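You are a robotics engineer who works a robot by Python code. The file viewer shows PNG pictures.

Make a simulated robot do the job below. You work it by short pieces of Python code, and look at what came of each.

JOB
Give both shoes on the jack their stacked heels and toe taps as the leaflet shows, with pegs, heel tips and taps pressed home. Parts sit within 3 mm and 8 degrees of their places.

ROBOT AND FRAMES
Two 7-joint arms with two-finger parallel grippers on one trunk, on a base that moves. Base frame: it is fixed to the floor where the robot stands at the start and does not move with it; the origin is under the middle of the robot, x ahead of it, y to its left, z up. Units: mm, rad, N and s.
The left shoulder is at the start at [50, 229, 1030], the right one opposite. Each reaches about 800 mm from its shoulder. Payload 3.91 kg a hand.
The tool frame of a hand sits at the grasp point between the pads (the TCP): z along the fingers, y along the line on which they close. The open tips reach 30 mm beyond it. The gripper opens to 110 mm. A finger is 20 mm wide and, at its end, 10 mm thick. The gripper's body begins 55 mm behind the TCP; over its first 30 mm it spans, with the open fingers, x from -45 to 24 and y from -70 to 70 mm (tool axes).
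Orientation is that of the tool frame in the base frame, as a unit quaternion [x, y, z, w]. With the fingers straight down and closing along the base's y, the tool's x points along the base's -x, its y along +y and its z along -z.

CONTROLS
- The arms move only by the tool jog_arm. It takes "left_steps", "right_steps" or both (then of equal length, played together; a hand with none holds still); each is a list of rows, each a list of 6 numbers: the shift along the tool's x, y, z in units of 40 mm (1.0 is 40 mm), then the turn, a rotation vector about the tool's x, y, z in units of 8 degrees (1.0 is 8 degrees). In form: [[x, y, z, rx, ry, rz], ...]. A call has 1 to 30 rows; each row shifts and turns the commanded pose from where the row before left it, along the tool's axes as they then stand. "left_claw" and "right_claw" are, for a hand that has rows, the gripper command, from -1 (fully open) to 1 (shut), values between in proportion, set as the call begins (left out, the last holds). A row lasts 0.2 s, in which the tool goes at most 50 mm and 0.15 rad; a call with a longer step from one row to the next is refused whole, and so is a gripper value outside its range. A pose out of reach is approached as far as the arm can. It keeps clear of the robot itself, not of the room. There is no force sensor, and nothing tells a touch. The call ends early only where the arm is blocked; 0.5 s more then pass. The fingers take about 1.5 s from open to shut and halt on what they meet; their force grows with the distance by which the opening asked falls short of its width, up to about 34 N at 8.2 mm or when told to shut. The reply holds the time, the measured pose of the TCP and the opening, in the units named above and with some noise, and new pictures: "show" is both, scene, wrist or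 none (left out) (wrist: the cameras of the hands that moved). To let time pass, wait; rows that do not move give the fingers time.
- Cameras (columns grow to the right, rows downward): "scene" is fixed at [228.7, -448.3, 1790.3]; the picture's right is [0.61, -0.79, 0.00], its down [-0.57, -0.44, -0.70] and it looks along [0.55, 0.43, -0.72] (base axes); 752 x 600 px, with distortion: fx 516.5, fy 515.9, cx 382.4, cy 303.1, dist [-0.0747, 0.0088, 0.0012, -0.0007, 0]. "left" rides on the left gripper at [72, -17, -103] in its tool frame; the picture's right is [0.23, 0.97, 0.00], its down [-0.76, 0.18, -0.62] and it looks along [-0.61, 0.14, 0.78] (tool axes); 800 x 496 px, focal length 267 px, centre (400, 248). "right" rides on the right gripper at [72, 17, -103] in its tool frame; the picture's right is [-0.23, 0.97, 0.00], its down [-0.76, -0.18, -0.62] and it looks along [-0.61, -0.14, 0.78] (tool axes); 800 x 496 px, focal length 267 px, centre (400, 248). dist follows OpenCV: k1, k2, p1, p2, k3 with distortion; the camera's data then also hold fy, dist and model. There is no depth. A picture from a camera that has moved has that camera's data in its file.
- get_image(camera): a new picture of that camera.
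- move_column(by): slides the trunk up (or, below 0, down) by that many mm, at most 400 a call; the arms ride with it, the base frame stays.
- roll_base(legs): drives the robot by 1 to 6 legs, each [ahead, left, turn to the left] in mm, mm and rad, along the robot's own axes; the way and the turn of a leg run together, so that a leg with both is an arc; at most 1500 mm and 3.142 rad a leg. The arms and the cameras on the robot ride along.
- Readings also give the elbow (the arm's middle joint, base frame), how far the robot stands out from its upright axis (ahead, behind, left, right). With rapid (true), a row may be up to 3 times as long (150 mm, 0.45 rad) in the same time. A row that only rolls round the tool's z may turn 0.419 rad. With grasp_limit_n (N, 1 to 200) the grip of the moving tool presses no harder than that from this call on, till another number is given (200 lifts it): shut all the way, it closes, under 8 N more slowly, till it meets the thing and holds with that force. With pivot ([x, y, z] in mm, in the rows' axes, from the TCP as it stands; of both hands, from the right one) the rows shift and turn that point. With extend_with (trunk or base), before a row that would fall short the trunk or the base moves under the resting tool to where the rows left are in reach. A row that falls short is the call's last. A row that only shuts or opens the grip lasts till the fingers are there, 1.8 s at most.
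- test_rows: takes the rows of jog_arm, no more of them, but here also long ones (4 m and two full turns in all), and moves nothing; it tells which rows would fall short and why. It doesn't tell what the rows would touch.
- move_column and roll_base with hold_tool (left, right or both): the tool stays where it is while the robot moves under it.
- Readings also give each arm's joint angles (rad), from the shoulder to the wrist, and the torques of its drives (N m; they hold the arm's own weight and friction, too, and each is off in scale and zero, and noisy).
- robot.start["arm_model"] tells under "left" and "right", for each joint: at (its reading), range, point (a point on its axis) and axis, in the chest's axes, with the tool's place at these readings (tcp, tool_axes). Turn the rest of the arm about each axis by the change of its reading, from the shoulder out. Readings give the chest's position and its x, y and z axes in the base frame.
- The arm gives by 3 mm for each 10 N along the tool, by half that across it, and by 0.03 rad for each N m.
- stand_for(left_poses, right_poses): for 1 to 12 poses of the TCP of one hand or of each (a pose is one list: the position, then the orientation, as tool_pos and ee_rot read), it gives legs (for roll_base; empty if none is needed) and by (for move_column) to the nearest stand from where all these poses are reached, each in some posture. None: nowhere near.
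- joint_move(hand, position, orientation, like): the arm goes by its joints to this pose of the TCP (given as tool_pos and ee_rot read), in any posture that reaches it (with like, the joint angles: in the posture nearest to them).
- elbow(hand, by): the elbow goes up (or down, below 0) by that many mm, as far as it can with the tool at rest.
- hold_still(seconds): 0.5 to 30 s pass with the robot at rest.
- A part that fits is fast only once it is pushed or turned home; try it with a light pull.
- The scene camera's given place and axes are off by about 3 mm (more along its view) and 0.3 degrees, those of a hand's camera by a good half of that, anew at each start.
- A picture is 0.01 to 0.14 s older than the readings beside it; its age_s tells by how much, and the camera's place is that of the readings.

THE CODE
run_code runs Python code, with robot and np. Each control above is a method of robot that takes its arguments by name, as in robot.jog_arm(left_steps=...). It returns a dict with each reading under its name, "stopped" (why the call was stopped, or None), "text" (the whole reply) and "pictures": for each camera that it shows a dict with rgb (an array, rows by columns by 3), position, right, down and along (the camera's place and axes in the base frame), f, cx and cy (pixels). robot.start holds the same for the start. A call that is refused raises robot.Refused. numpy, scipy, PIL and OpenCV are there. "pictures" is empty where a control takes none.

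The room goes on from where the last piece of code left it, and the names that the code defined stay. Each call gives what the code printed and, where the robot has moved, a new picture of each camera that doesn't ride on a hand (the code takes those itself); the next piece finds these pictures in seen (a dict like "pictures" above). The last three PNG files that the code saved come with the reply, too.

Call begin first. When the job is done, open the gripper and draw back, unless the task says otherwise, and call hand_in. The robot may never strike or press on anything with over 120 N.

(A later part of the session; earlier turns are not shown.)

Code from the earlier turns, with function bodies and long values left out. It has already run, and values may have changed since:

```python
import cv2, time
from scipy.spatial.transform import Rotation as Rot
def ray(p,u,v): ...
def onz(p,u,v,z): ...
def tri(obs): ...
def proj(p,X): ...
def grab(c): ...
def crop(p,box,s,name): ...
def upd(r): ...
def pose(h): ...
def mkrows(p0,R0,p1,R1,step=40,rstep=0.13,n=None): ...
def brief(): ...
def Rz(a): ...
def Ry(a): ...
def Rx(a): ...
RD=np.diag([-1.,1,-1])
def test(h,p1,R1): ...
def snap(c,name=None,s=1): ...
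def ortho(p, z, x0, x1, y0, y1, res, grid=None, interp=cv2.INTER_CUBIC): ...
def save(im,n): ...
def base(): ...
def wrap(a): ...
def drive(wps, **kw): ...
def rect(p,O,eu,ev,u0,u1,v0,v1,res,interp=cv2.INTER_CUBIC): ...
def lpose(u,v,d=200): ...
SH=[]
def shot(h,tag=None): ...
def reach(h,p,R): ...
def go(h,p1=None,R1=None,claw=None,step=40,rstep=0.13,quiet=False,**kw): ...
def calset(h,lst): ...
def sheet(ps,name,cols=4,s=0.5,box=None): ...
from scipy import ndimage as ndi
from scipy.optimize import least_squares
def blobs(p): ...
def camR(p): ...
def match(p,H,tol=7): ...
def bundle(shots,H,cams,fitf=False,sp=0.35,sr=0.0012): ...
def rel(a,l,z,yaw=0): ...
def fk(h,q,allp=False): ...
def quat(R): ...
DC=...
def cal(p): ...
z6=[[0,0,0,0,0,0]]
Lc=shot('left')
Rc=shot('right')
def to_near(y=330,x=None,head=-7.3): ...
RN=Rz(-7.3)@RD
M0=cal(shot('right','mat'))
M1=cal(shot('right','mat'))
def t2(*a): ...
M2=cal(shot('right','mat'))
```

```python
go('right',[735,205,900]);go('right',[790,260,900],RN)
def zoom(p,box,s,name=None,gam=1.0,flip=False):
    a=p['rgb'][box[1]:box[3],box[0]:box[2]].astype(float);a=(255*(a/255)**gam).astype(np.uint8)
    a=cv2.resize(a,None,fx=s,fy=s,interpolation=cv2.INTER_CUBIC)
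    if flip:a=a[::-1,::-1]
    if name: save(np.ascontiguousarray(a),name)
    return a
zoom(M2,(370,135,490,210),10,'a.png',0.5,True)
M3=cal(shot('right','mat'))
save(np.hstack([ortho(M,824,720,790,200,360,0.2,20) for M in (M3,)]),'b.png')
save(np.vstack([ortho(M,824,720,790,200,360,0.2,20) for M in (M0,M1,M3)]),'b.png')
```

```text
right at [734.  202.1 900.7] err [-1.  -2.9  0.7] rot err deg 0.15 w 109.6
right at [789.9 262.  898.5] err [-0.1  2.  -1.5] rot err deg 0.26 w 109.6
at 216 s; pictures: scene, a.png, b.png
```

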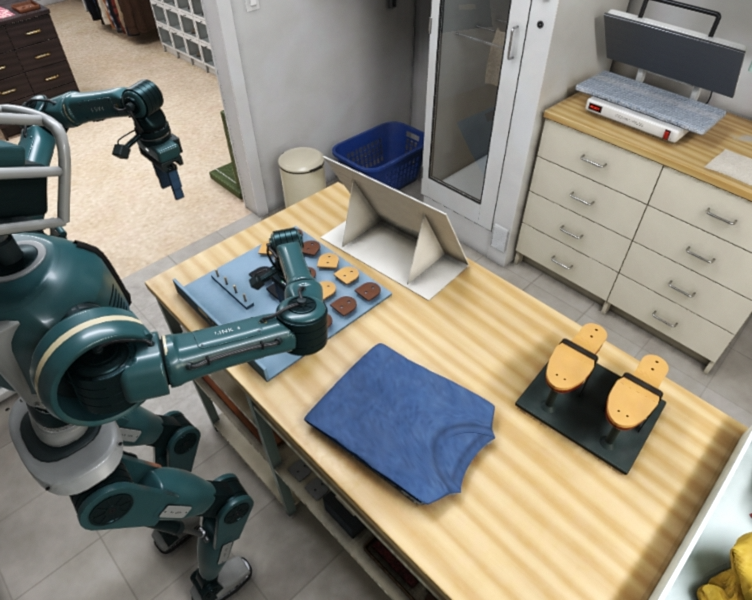

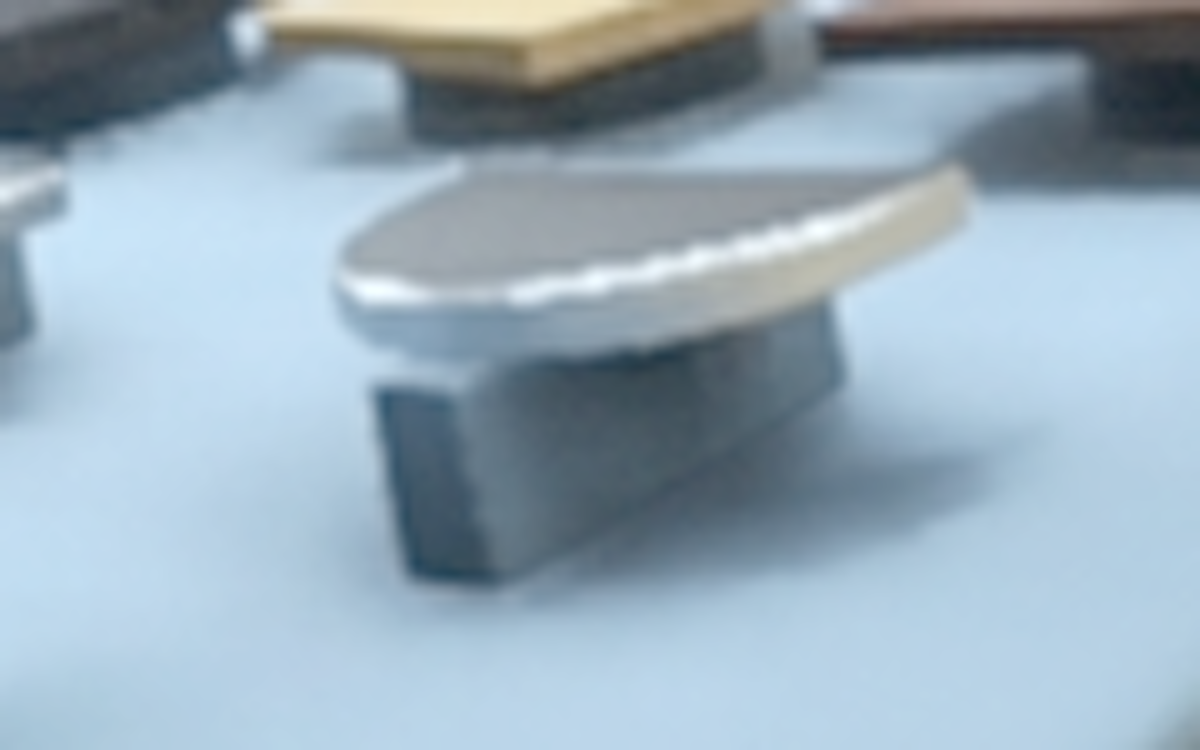

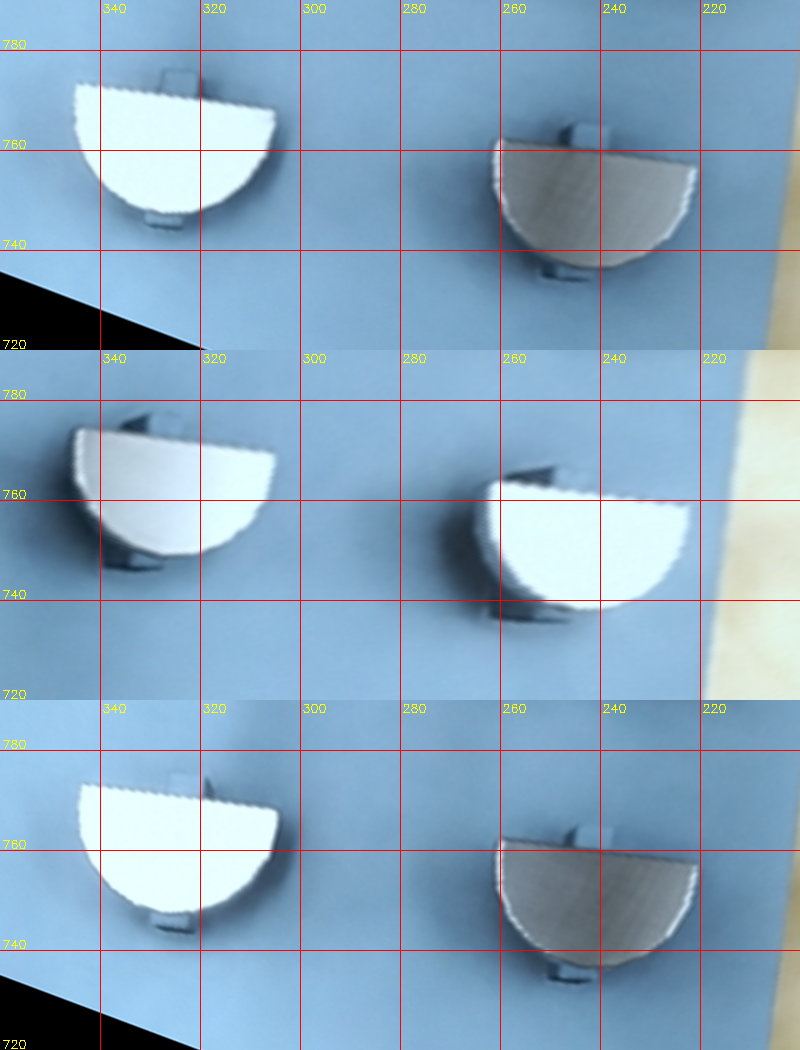

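```python
NOM={}
for h in('left','right'):
    ps=[p for p in SH if p['h']==h]
    NOM[h]=(np.array([72.2,-16.8 if h=='left' else 16.8,-103.0]),Rot.from_matrix([p['tR'].T@camR(p) for p in ps]).mean().as_matrix())
def tcam(p):
    # the camera in the tool frame
    h=p['h'];t,C=NOM[h];d=DC[h];C2=C@Rot.from_rotvec(d[3:6]).as_matrix()
    return dict(rgb=p['rgb'],position=t+C@d[:3],right=C2[:,0],down=C2[:,1],along=C2[:,2],f=267.,cx=400+d[7],cy=248+d[8],h=h,caled=True)
def tool_of(p):
    # tool pose from a calibrated camera pose
    tc=tcam(p);R=camR(p)@camR(tc).T;return p['position']-R@tc['position'],R
def overlay(p,box,s,polys,name=None,gam=1.0,flip=False):
    a=zoom(p,box,s,None,gam).copy()
    for P,col,closed in polys:
        uv=(proj(p,np.array(P,float))-box[:2]+.5)*s-.5
        if closed is None:
            for q in uv: cv2.circle(a,tuple(int(v) for v in np.round(q*16)),32,col,-1,cv2.LINE_AA,4)
        else: cv2.polylines(a,[np.round(uv*16).astype(np.int32)],closed,col,1,cv2.LINE_AA,4)
    if flip:a=np.ascontiguousarray(a[::-1,::-1])
    if name: save(a,name)
    return a
def pads(w): return [([[10,s*w/2,0],[10,s*w/2,30],[-10,s*w/2,30],[-10,s*w/2,0]],(255,0,0),False) for s in(1,-1)]
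a=overlay(tcam(M3),(265,195,335,265),8,pads(109.8),gam=.55);b=overlay(tcam(M3),(480,150,550,220),8,pads(109.8),gam=.55)
Lo=[p for p in SH if p['h']=='left'][0]
c=overlay(tcam(Lo),(250,150,320,220),8,pads(109.8),gam=.55);d=overlay(tcam(Lo),(465,195,535,265),8,pads(109.8),gam=.55)
e=overlay(tcam(Rc),(365,170,435,240),8,pads(0),gam=.55);f=overlay(tcam(Lc),(365,170,435,240),8,pads(0),gam=.55)
save(np.vstack([np.hstack([a,b,e]),np.hstack([c,d,f])]),'a.png')
```

```text
at 216 s; pictures: a.png
```

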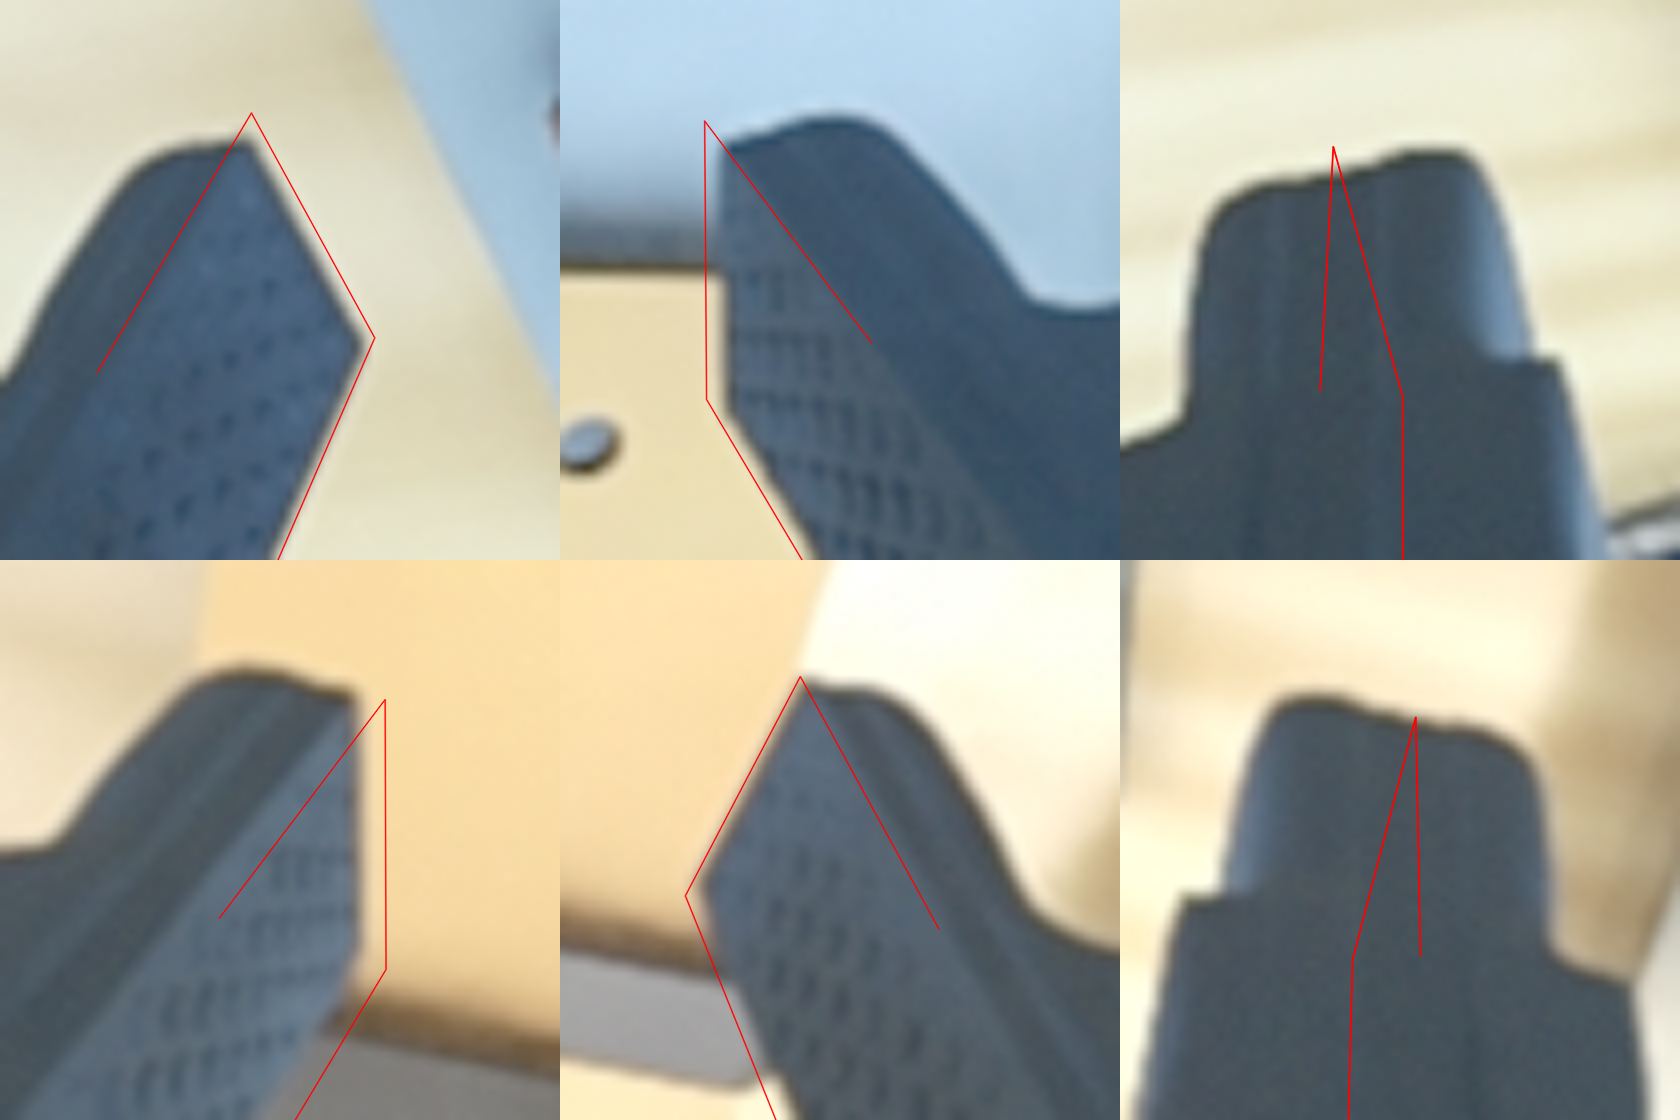

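```python
obsF={'right':([(295.4,212.4),(309.9,237.7),(499.8,168.1),(500.4,200.6)],M3),'left':([(294.2,166.2),(294.6,198.9),(494.9,209.9),(482.2,235.2)],Lo)}
for h,(uv,p) in obsF.items():
    tc=tcam(p)
    def f(x):
        P=np.array([[x[3],-54.9,30],[-x[3],-54.9,30],[x[3],54.9,30],[-x[3],54.9,30]])+x[:3];return (proj(tc,P)-uv).ravel()
    s=least_squares(f,[0,0,0,10]);print(h,p['w'],s.x,s.fun,tc['position'])
print([p['w'] for p in (M0,M3,Lo)])
```

```text
right 109.6 [ 0.17  0.35 -2.94  9.11] [ 0.11 -0.09 -0.05  0.47  0.24  0.02 -0.33 -0.36] [  70.77   18.88 -100.14]
left 109.9 [ 1.9  -0.89 -2.77  9.2 ] [-0.    0.42 -0.02 -0.37  0.45 -0.29 -0.45  0.21] [  73.82  -16.52 -103.26]
[109.6, 109.6, 109.9]
at 216 s; pictures: none, as the robot has not moved
```

```python
MS=[M0,M1,M3]
def view(h,x,y,z,yaw=-7.3,pit=0,rol=0,tag='mat'):
    R=Rz(yaw)@Ry(pit)@Rx(rol)@RD
    if not reach(h,[x,y,z],R): print('skip',x,y,z,yaw,pit);return None
    r=go(h,[x,y,z],R,quiet=True)
    upd(robot.hold_still(seconds=0.5));return cal(shot(h,tag))
for a in [(870,260,910),(900,300,930,-7.3,-15),(960,250,960,-7.3,-30),(860,380,920,-7.3,-10),(900,400,960,10,-30),(790,330,900,-60,0),(770,260,900,-97,0)]:
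    m=view('right',*a)
    if m: MS.append(m)
sheet(MS,'a.png',cols=3,s=0.66,box=(0,0,800,350))
save(ortho(MS[3],822.5,790,950,190,350,0.15,20),'b.png');brief()
```

```text
t 229.1 base [307.8, 388.9, -0.132] chest [310.8, 390.9, 1185.7] out [544.0, 295.0, 513.0, 393.0] stop None
  left [713.2, 536.6, 1180.2] [0.064, 0.998, 0.002, 0.0] w 55.1 q [2.11, 0.866, -1.602, 1.937, -1.103, 1.796, -2.019] el [603.6, 809.0, 1295.9]
  right [771.8, 259.9, 899.3] [0.751, 0.66, 0.003, 0.002] w 109.6 q [1.356, 0.41, -1.58, 1.557, -1.772, 1.471, -0.419] el [598.0, 15.0, 1123.8]
at 229 s; pictures: scene, a.png, b.png
```

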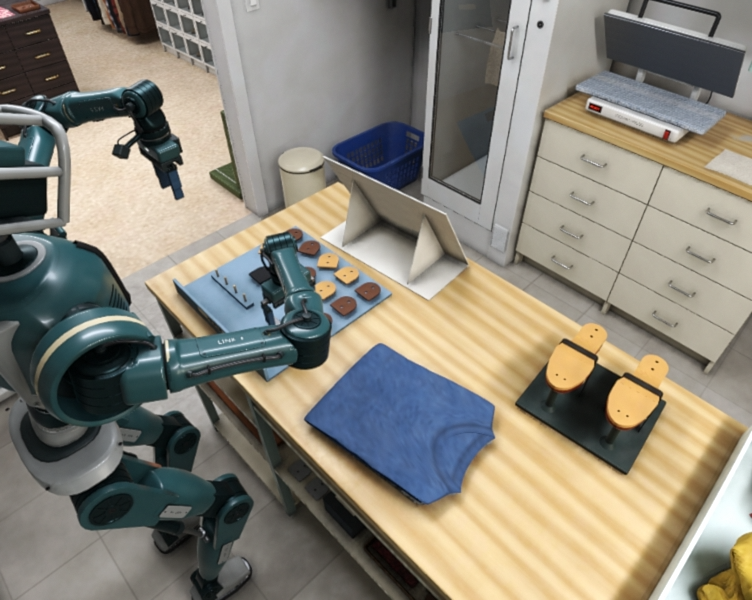

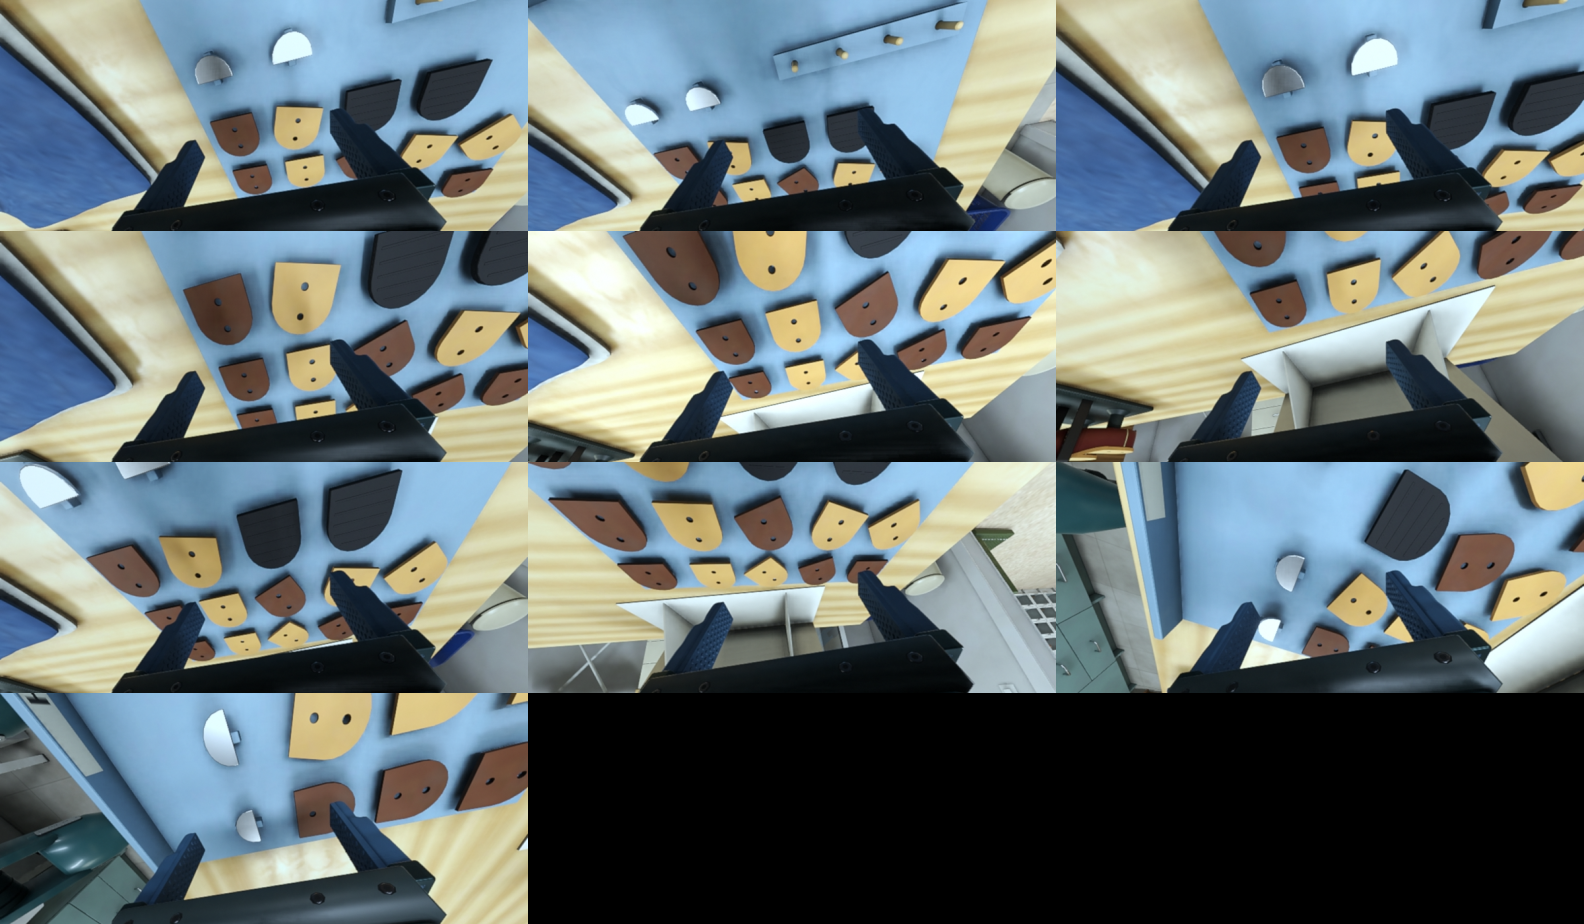

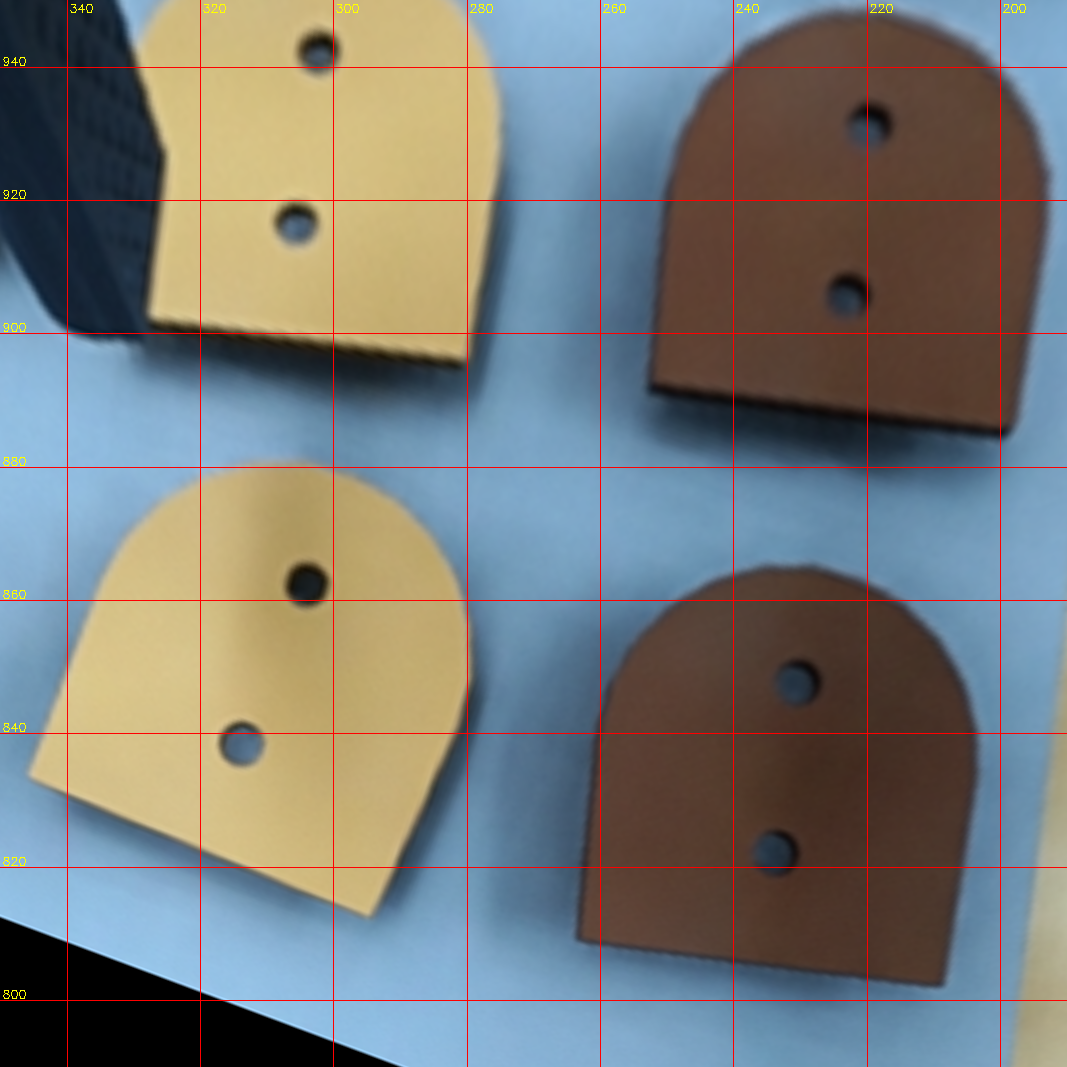

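```python
save(np.hstack([ortho(MS[i],822.5,790,1090,170,600,0.5,50) for i in (4,7)]),'a.png')
save(np.hstack([ortho(MS[i],822.5,790,1090,170,600,0.5,50) for i in (5,6)]),'b.png')
```

```text
at 229 s; pictures: a.png, b.png
```

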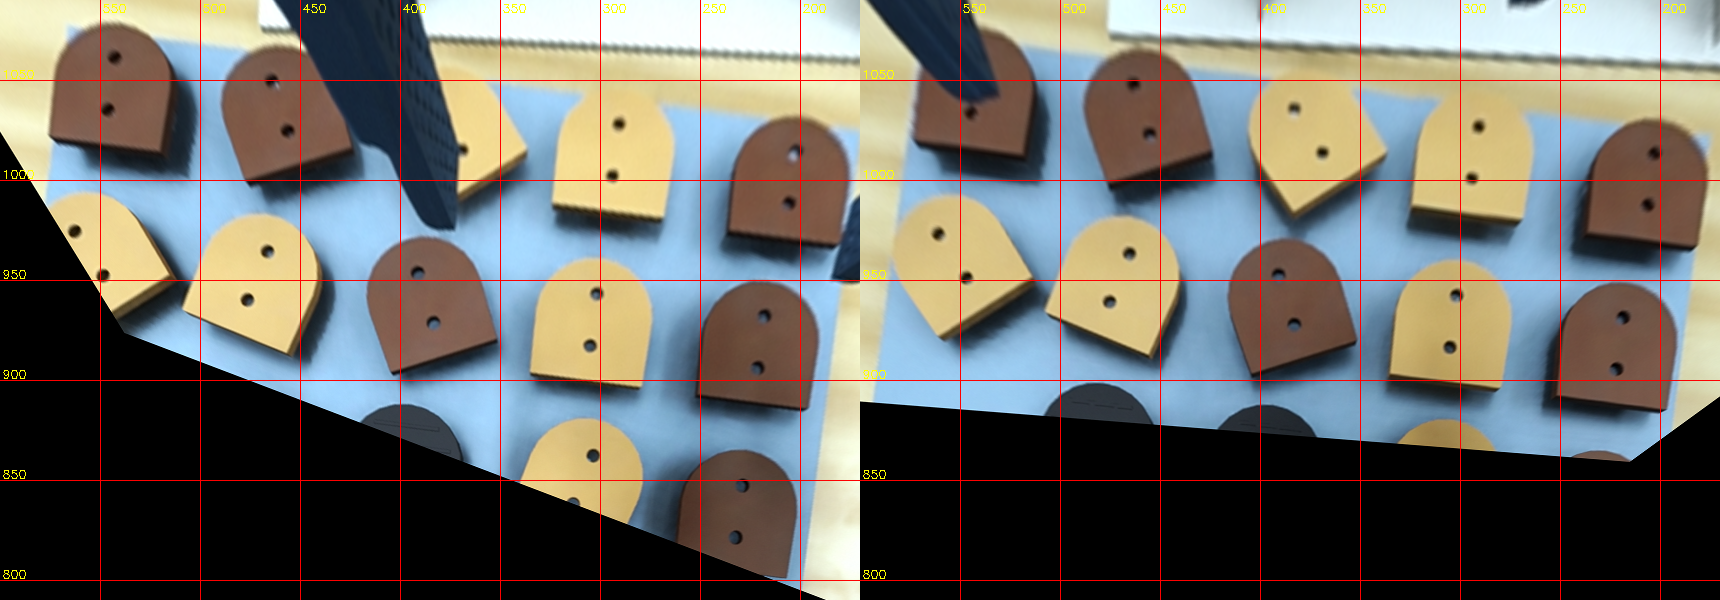

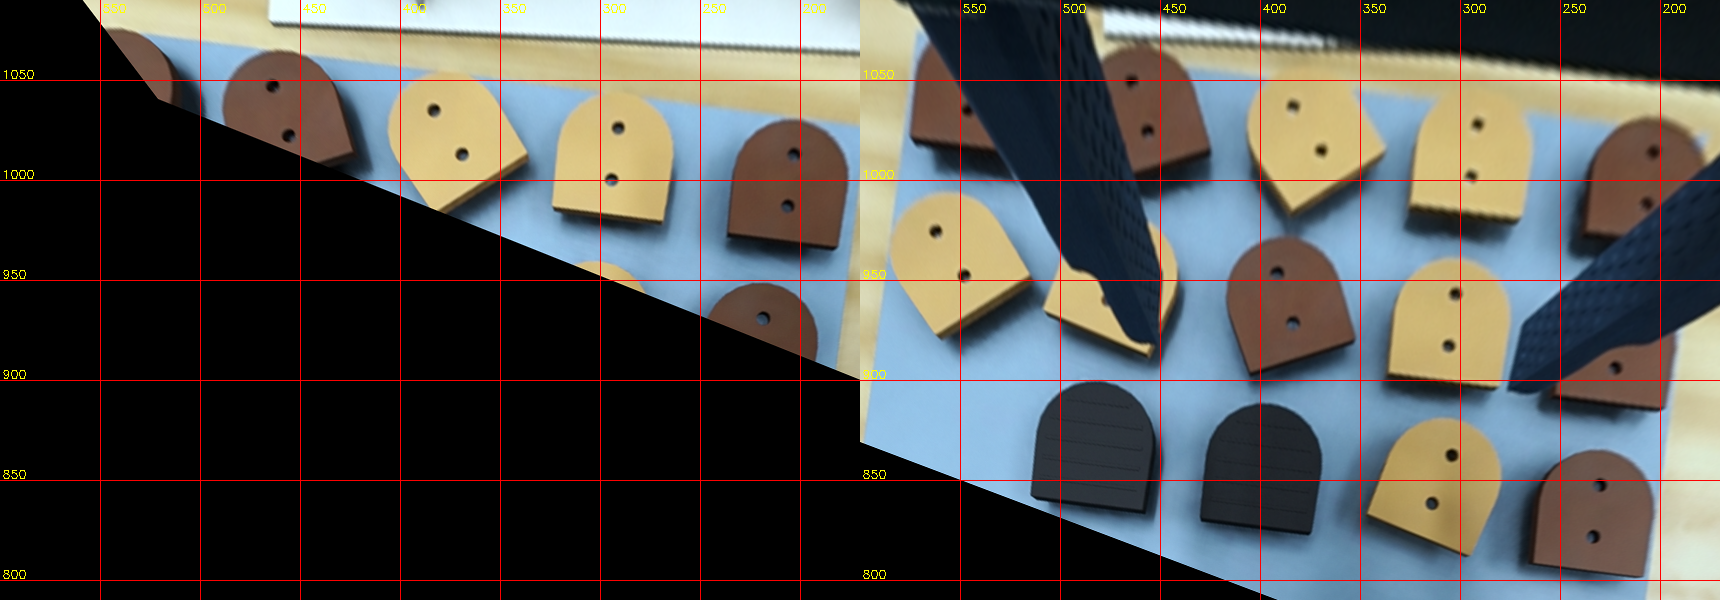

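```python
def Tm(R,t): T=np.eye(4);T[:3,:3]=R;T[:3,3]=t;return T
def ap(T,P): return np.asarray(P)@T[:3,:3].T+T[:3,3]
def inv(T): return np.linalg.inv(T)
def camT(p): return Tm(camR(p),p['position'])
def withT(p,T):
    q=dict(p);q['position']=T[:3,3].copy();q['right'],q['down'],q['along']=T[:3,:3].T.copy();return q
def circ(c,r,n,inward=False,a0=0,a1=2*np.pi):
    a=a0+(np.arange(n)+.5)/n*(a1-a0);N=np.c_[np.cos(a),np.sin(a),0*a];return np.array(c)+r*N,(-N if inward else N)
def seg(a,b,n,m=2.0):
    a=np.array(a,float);b=np.array(b,float);L=np.linalg.norm(b-a);d=(b-a)/L;s=np.linspace(m,L-m,n)
    return a+s[:,None]*d,np.tile([d[1],-d[0],0],(n,1))   # counter-clockwise outline
def cat(*L): return np.vstack([l[0] for l in L]),np.vstack([l[1] for l in L])
def dshape(ub,uc,r,wb,ra=None):
    ra=ra or r;a=(np.arange(24)+.5)/24*np.pi-np.pi/2
    P=np.c_[uc+ra*np.cos(a),r*np.sin(a),0*a];N=np.c_[np.cos(a)/ra,np.sin(a)/r,0*a];N/=np.linalg.norm(N,axis=1)[:,None]
    L=[(P,N),seg([ub,wb,0],[ub,-wb,0],14,2.5)]
    if uc-ub>8: L+=[seg([ub,-wb,0],[uc,-r,0],8),seg([uc,r,0],[ub,wb,0],8)]
    return cat(*L)
def liftshape(ub=-29.5,uc=3.,r=28.5,wb=27.6,ra=28.5,rh=3.4): return cat(dshape(ub,uc,r,wb,ra),circ([13,0,0],rh,12,True),circ([-13,0,0],rh,12,True))
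def gmask(p,w=None,mar=1.5):
    w=p['w'] if w is None else w;tc=tcam(p);m=np.zeros((496,800),np.uint8);off=TIP[p['h']]
    for s in(1,-1):
        for (z0,z1,th) in((-5,28,11.5),(-60,5,19)):
            B=np.array([[x,s*y,z] for x in(-10.5,11.5) for y in(w/2,w/2+th) for z in(z0,z1)])+[off[0],off[1],0]
            cv2.fillConvexPoly(m,cv2.convexHull(np.round(proj(tc,B)).astype(np.int32)),1)
    body=[[165,325],[600,250],[670,245],[800,470],[800,496],[50,496]] if p['h']=='right' else [[635,322],[200,247],[130,242],[0,465],[0,496],[750,496]]
    cv2.fillPoly(m,[np.array(body,np.int32)],1)
    return cv2.dilate(m,np.ones((3,3),np.uint8),iterations=int(mar))>0
TIP={'right':np.array([0.2,0.35,27.5]),'left':np.array([1.9,-0.9,27.5])}
def edges(p,P,N,r=3.0,mask=None,minc=10,first=0.45):
    # P,N in the frame of p's camera pose. Returns ok, image point, image normal, strength
    if 'f32' not in p: p['f32']=p['rgb'].astype(np.float32)
    uv=proj(p,P);Tg=np.cross(N,UP[0]) if False else None
    return uv
def edgefind(p,P,N,Tg,r=3.0,mask=None,minc=6,first=0.5):
    img=p['rgb'].astype(np.float32)
    uv=proj(p,P);t=proj(p,P+0.2*Tg)-uv;t/=np.linalg.norm(t,axis=1)[:,None];n=np.c_[t[:,1],-t[:,0]]
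    n*=np.sign(((proj(p,P+0.2*N)-uv)*n).sum(1))[:,None]
    s=np.arange(-r-1,r+1.01,0.25);Q=uv[:,None]+s[None,:,None]*n[:,None]
    prof=0
    for o in(-.5,0,.5):
        QQ=Q+o*t[:,None];prof=prof+np.stack([ndi.map_coordinates(img[...,c],[QQ[...,1],QQ[...,0]],order=1,mode='nearest') for c in range(3)],-1)/3
    g=np.linalg.norm(ndi.gaussian_filter1d(prof,2.0,axis=1,order=1,mode='nearest'),axis=2)*4
    ok=(uv[:,0]>r+2)&(uv[:,0]<797-r)&(uv[:,1]>r+2)&(uv[:,1]<490)&((P-p['position'])@p['along']>20)
    if mask is not None:
        for o in(-1.5,0,1.5):
            q=uv+o*n;ok&=~mask[np.clip(q[:,1].round().astype(int),0,495),np.clip(q[:,0].round().astype(int),0,799)]
    d=np.zeros(len(P));st=np.zeros(len(P))
    for i in np.where(ok)[0]:
        G=g[i];pk=[j for j in range(3,len(s)-3) if G[j]>=G[j-1] and G[j]>G[j+1]]
        if not pk: ok[i]=False;continue
        mx=max(G[j] for j in pk);j=[j for j in pk if G[j]>=first*mx][0]
        if G[j]<minc: ok[i]=False;continue
        d[i]=s[j]+.25*.5*(G[j-1]-G[j+1])/(G[j-1]-2*G[j]+G[j+1]);st[i]=G[j]
    return ok,uv+d[:,None]*n,n,st
def measure(p,T,shape,r=3,mask=None,wallw=0.35,**kw):
    P,N=shape;Pw=ap(T,P);Nw=N@T[:3,:3].T;Tg=np.cross(T[:3,2],Nw)
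    ok,q,n,st=edgefind(p,Pw,Nw,Tg,r,mask,**kw)
    v=p['position']-Pw;v/=np.linalg.norm(v,axis=1)[:,None];w=np.where((v*Nw).sum(1)>0.03,wallw,1.)
    return np.where(ok)[0],q[ok],n[ok],w[ok]
def dT(x): return Tm(Rot.from_rotvec(x[3:6]).as_matrix(),x[:3])
def yawT(x,y,z,a): return Tm(Rz(a),[x,y,z])
def yawof(T): return np.degrees(np.arctan2(T[1,0],T[0,0]))
hh=dict(d1=((1061.5,543),(1035.5,546)),d2=((1049,464),(1024,456)),t1=((1036,383),(1014,369)),t2=((1027.5,290.5),(1001.5,294)),d3=((1014,202.5),(988,206)),t3=((974.5,562),(952.5,548)),t4=((964.5,466.5),(940,476.5)),d4=((954,391),(928.5,383.5)),t5=((943,302),(917,305.5)),d5=((931.5,219),(906,222.5)),t6=((862.5,304),(838.5,314)),d6=((847.5,230.5),(822,233.7)))
OB={k:yawT(*(np.add(a,b)/2),822.5,np.degrees(np.arctan2(a[1]-b[1],a[0]-b[0]))) for k,(a,b) in hh.items()}
OB['k1']=yawT(867.5,481.5,826,-7.3);OB['k2']=yawT(856.3,398,826,-7.3)
OB['tap1']=yawT(770.7,325,823.3,172.7);OB['tap2']=yawT(759.3,241,823.3,172.7)
SHP={'d':liftshape(),'t':liftshape(),'k':dshape(-29.5,3,28.5,27.6),'tap':dshape(0,3.5,20,20)}
def shp(k): return SHP['tap' if k.startswith('tap') else k[0]]
def matBA(MS,OB,names,r):
    meas=[]
    for i,p in enumerate(MS):
        q=withT(p,p.get('Tc',camT(p)));m=gmask(p)
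        for j,k in enumerate(names):
            idx,Q,n,w=measure(q,OB[k],shp(k),r,m)
            if len(idx)>10: meas.append((i,j,shp(k)[0][idx],Q,n,w))
    n=len(MS);no=len(names)
    def f(x):
        X=x[:4*no].reshape(no,4);C=x[4*no:].reshape(n,6);cams=[withT(p,camT(p)@dT(C[i])) for i,p in enumerate(MS)];Ts=[yawT(*X[j]) for j in range(no)]
        return np.concatenate([((proj(cams[i],ap(Ts[j],P))-Q)*nn).sum(1)*w/0.6 for i,j,P,Q,nn,w in meas]+[(C/[.5,.5,.5,.001,.001,.001]).ravel()])
    x0=np.concatenate([np.array([[*OB[k][:3,3],yawof(OB[k])] for k in names]).ravel()]+[p.get('dx',np.zeros(6)) for p in MS])
    s=least_squares(f,x0,loss='soft_l1',f_scale=.7,x_scale='jac',max_nfev=12);x=s.x
    for j,k in enumerate(names): OB[k]=yawT(*x[4*j:4*j+4])
    for i,p in enumerate(MS): p['dx']=x[4*no+6*i:4*no+6*i+6];p['Tc']=camT(p)@dT(p['dx'])
    print('median res px',np.median(abs(s.fun))*.6,len(s.fun))
t0=time.time()
for r in(4,2.5,2): matBA(MS,OB,list(OB),r)
print(time.time()-t0)
for k in OB: print(k,OB[k][:3,3],round(yawof(OB[k]),2))
print(np.array([p['dx']*[1,1,1,57,57,57] for p in MS]))
def ref(p): return withT(p,p['Tc'])
def draw(p,items,box,s,name=None,**kw): return overlay(p,box,s,[(ap(T,S[0]),(255,0,0),None) for T,S in items],name,**kw)
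draw(ref(MS[2]),[(OB[k],shp(k)) for k in OB],(270,30,560,260),5,'a.png')
```

```text
median res px 0.19800985631847354 5491
median res px 0.19161272126929924 5515
median res px 0.19110357459992514 5520
13.696249961853027
d1 [1047.01  542.78  824.59] -6.92
d2 [1036.27  459.09  824.79] 17.39
t1 [1025.33  375.52  825.07] 32.31
t2 [1014.32  292.71  825.13] -7.59
d3 [1001.91  204.53  824.13] -7.38
t3 [962.15 552.59 824.94] 32.59
t4 [951.89 470.37 824.39] -22.59
d4 [940.97 386.75 824.14] 17.5
t5 [930.31 303.5  824.05] -7.21
d5 [919.87 220.03 823.38] -7.33
t6 [850.92 308.76 823.27] -22.4
d6 [835.46 230.75 822.42] -7.35
k1 [867.14 481.21 826.08] -7.13
k2 [856.47 398.03 825.74] -7.56
tap1 [771.84 324.04 822.68] 172.54
tap2 [761.   240.1  822.58] 172.28
[[-0.04 -0.08  1.88 -0.07 -0.02 -0.04]
 [-0.08 -0.14 -0.88 -0.11 -0.03  0.09]
 [ 0.15 -0.25  0.21 -0.27  0.02  0.04]
 [-0.22  0.51 -1.91 -0.47 -0.01  0.02]
 [ 0.13 -1.03  0.28 -0.52  0.08 -0.01]
 [ 0.47  0.36  0.03 -0.57  0.03  0.08]
 [-0.37 -0.12  0.32 -0.35  0.    0.01]
 [ 0.02 -0.06  0.02 -0.45  0.05 -0.07]
 [-0.33 -0.22 -0.07  0.    0.3   0.29]
 [ 0.91  0.68 -2.44  0.01  0.07  0.22]]
at 229 s; pictures: a.png
```

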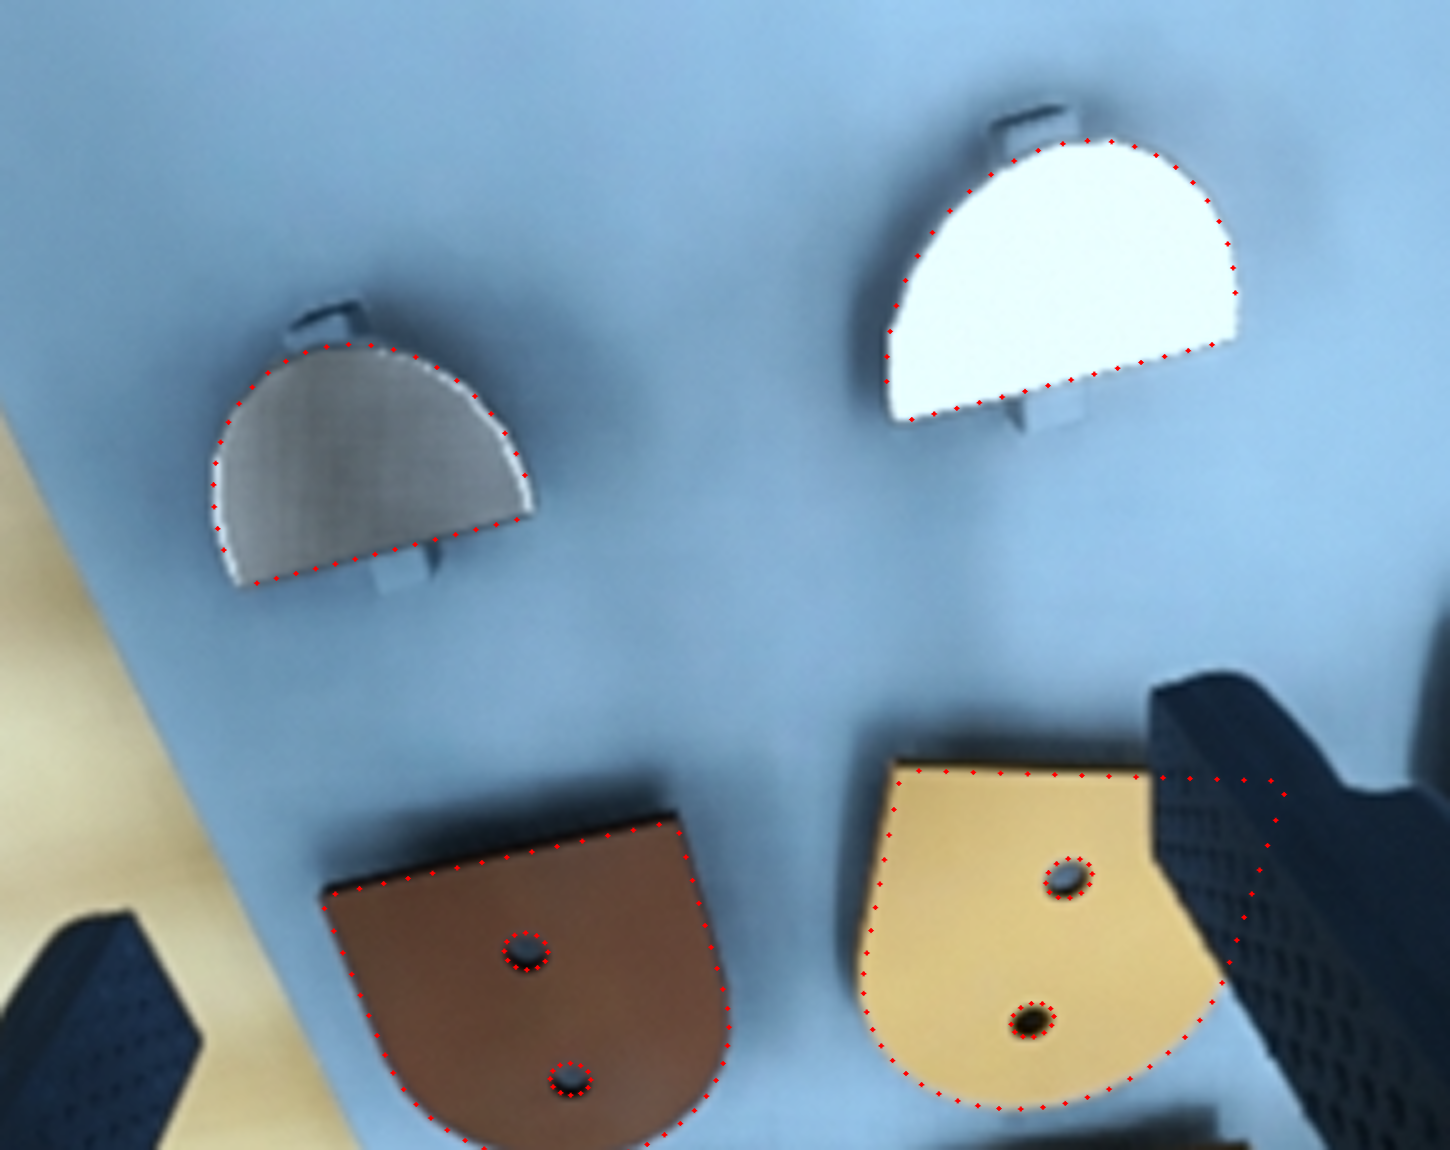

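```python
SP={'l':np.array([-29.5,3,28.5,27.6,28.5,3.4]),'k':np.array([-29.5,3,28.5,27.6,28.5]),'tap':np.array([3.5,20,20.])}
ZZ=np.array([822.5,825,822.7]);BI=np.zeros(4)
def mkshapes(sp): 
    L=liftshape(*sp[:6]);return {'d':L,'t':L,'k':dshape(-29.5,*sp[7:11]),'tap':dshape(0,sp[11],sp[12],sp[12],sp[13])}
def kind(k): return 'tap' if k.startswith('tap') else k[0]
sp=np.concatenate(list(SP.values()))
def matBA2(MS,OB,names,r):
    global sp,ZZ,BI,SHP
    meas=[]
    for i,p in enumerate(MS):
        q=withT(p,p.get('Tc',camT(p)));m=gmask(p)
        for j,k in enumerate(names):
            idx,Q,n,w=measure(q,OB[k],shp(k),r,m,wallw=0.1)
            if len(idx)>10: meas.append((i,j,idx,Q,n,w,kind(k)))
    n=len(MS);no=len(names);zi={'d':0,'t':0,'k':1,'tap':2};bi={'d':0,'t':1,'k':2,'tap':3};sp0=sp.copy()
    def f(x):
        X=x[:3*no].reshape(no,3);C=x[3*no:3*no+6*n].reshape(n,6);s_=x[-21:-7];z=x[-7:-4];b=x[-4:];S=mkshapes(s_)
        cams=[withT(p,camT(p)@dT(C[i])) for i,p in enumerate(MS)];Ts=[yawT(X[j,0],X[j,1],z[zi[kind(names[j])]],X[j,2]) for j in range(no)]
        return np.concatenate([(((proj(cams[i],ap(Ts[j],S[kd][0][idx]))-Q)*nn).sum(1)+b[bi[kd]])*w/0.6 for i,j,idx,Q,nn,w,kd in meas]+[(C/[.5,.5,.5,.001,.001,.001]).ravel(),(s_-sp0)/2,b/.3])
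    x0=np.concatenate([np.array([[*OB[k][:2,3],yawof(OB[k])] for k in names]).ravel()]+[p.get('dx',np.zeros(6)) for p in MS]+[sp,ZZ,BI])
    s=least_squares(f,x0,loss='soft_l1',f_scale=1,x_scale='jac',max_nfev=12);x=s.x
    sp,ZZ,BI=x[-21:-7],x[-7:-4],x[-4:];SHP=mkshapes(sp)
    for j,k in enumerate(names): OB[k]=yawT(x[3*j],x[3*j+1],ZZ[zi[kind(k)]],x[3*j+2])
    for i,p in enumerate(MS): p['dx']=x[3*no+6*i:3*no+6*i+6];p['Tc']=camT(p)@dT(p['dx'])
    print('median res px',np.median(abs(s.fun))*.6,len(s.fun),sp,ZZ,BI)
for r in(2.5,2,2): matBA2(MS,OB,list(OB),r)
for k in OB: print(k,OB[k][:3,3],round(yawof(OB[k]),2))
print(np.array([p['dx']*[1,1,1,57,57,57] for p in MS]))
```

```text
median res px 0.05096103663048565 5533 [-29.97   1.39  28.68  27.8   29.1    3.14 -29.5    2.1   28.81  27.93  29.05   3.03  19.28  19.43] [823.62 825.65 825.22] [-0.07  0.13 -0.23  0.11]
median res px 0.04724136809229864 5542 [-29.97   1.3   28.7   27.79  29.18   3.15 -29.5    1.91  28.81  27.93  29.09   3.03  19.25  19.42] [823.61 825.67 825.27] [-0.06  0.14 -0.23  0.13]
median res px 0.04608751974908607 5543 [-29.97   1.3   28.7   27.79  29.18   3.15 -29.5    1.8   28.81  27.93  29.1    3.04  19.25  19.42] [823.61 825.66 825.26] [-0.06  0.14 -0.22  0.13]
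d1 [1046.1   542.48  823.61] -7.03
d2 [1035.43  459.28  823.61] 17.62
t1 [1024.34  375.96  823.61] 32.51
t2 [1013.37  292.78  823.61] -7.56
d3 [1000.23  205.22  823.61] -7.67
t3 [961.92 553.34 823.61] 32.72
t4 [951.04 470.01 823.61] -22.88
d4 [940.01 386.9  823.61] 17.65
t5 [929.22 303.76 823.61] -7.38
d5 [918.51 220.86 823.61] -7.55
t6 [849.97 308.83 823.61] -22.35
d6 [834.42 231.89 823.61] -7.47
k1 [866.66 480.99 825.66] -7.34
k2 [855.79 397.78 825.66] -7.32
tap1 [770.56 324.3  825.26] 172.53
tap2 [759.82 241.4  825.26] 172.48
[[ 0.18 -0.54  2.29  0.05 -0.03 -0.11]
 [-0.46 -0.41 -0.83  0.04 -0.07 -0.09]
 [ 0.48 -0.28  0.8  -0.06  0.02 -0.03]
 [-0.11  0.23 -1.55 -0.13 -0.05  0.01]
 [ 0.03 -0.93  0.42 -0.11  0.01 -0.02]
 [ 0.33  0.08  0.26 -0.12 -0.04  0.08]
 [-0.85  0.18  0.11  0.01 -0.01 -0.05]
 [-0.17  0.26 -0.08 -0.06  0.02 -0.01]
 [-0.09 -0.21 -0.34  0.01 -0.02  0.01]
 [ 0.44  0.66 -1.8  -0.03 -0.05  0.04]]
at 229 s; pictures: none, as the robot has not moved
```

```python
for p in MS:
    tv,Rv=tool_of(ref(p));tc_,Rc_=tool_of(p);print('tool_pos-vis',p['tp']-tv,'cam-vis',tc_-tv)
def locate(p,items,rs=(4,2.5,2),sp_=1.0,sr=0.0015,mask=True,verbose=True):
    m=gmask(p) if mask is True else mask;x=np.zeros(6);T0=camT(p)
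    for r in rs:
        q=withT(p,T0@dT(x));M=[]
        for T,S in items:
            idx,Q,n,w=measure(q,T,S,r,m,wallw=0.1)
            if len(idx)>5: M.append((ap(T,S[0][idx]),Q,n,w))
        P,Q,n,w=[np.concatenate([m_[i] for m_ in M]) for i in range(4)]
        f=lambda x:np.concatenate([((proj(withT(p,T0@dT(x)),P)-Q)*n).sum(1)*w/.4,x/[sp_,sp_,sp_,sr,sr,sr]])
        s=least_squares(f,x,loss='soft_l1',f_scale=.7,x_scale='jac');x=s.x
    p['Tc']=T0@dT(x)
    if verbose: print('locate: n',len(P),'med px %.2f'%(np.median(abs(s.fun[:-6]))*.4),'shift',p['Tc'][:3,3]-T0[:3,3],'rot',np.degrees(x[3:]))
    return ref(p)
def matitems(): return [(OB[k],shp(k)) for k in OB]
q=locate(M2,[(OB[k],shp(k)) for k in('d6','t6','tap2','k2')],rs=(2.5,2))
def dz(T,z): return T@dT(np.array([0,0,z,0,0,0]))
rail=lambda z:(ap(dz(OB['tap2'],z),np.array([[-5,3,0],[28,3,0],[28,-3,0],[-5,-3,0]])),(0,255,0),True)
overlay(q,(320,140,470,235),10,[(ap(dz(OB['tap2'],z),dshape(0,3.5,20,20)[0][:24]),(255,0,0),False) for z in(0,-4)]+[(ap(dz(OB['d6'],z),shp('d')[0][:54]),(255,0,0),None) for z in(0,-4)]+[rail(-4),rail(-14)],'a.png',gam=.6,flip=True);
```

```text
tool_pos-vis [-1.03 -1.3   0.96] cam-vis [-0.9   0.23  2.18]
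tool_pos-vis [ 0.91 -0.1   0.2 ] cam-vis [ 1.07  0.25 -0.34]
tool_pos-vis [-1.64 -0.73  0.77] cam-vis [-0.54 -0.36  0.73]
tool_pos-vis [-0.41 -0.3   1.01] cam-vis [ 0.6  -0.   -1.53]
tool_pos-vis [-0.33  0.7   0.67] cam-vis [ 0.02 -0.12  0.8 ]
tool_pos-vis [-1.06  0.34  0.17] cam-vis [-0.44 -0.1  -0.25]
tool_pos-vis [0.36 0.89 0.29] cam-vis [ 0.13  0.9  -0.01]
tool_pos-vis [ 0.28 -0.21  0.9 ] cam-vis [-0.08  0.17 -0.38]
tool_pos-vis [-2.14 -0.9  -0.13] cam-vis [ 0.24 -0.34 -0.12]
tool_pos-vis [-1.44 -0.88 -0.45] cam-vis [-0.49 -0.4  -1.86]
locate: n 228 med px 0.12 shift [2.96 0.13 0.2 ] rot [ 0.29 -0.04 -0.08]
at 229 s; pictures: a.png
```

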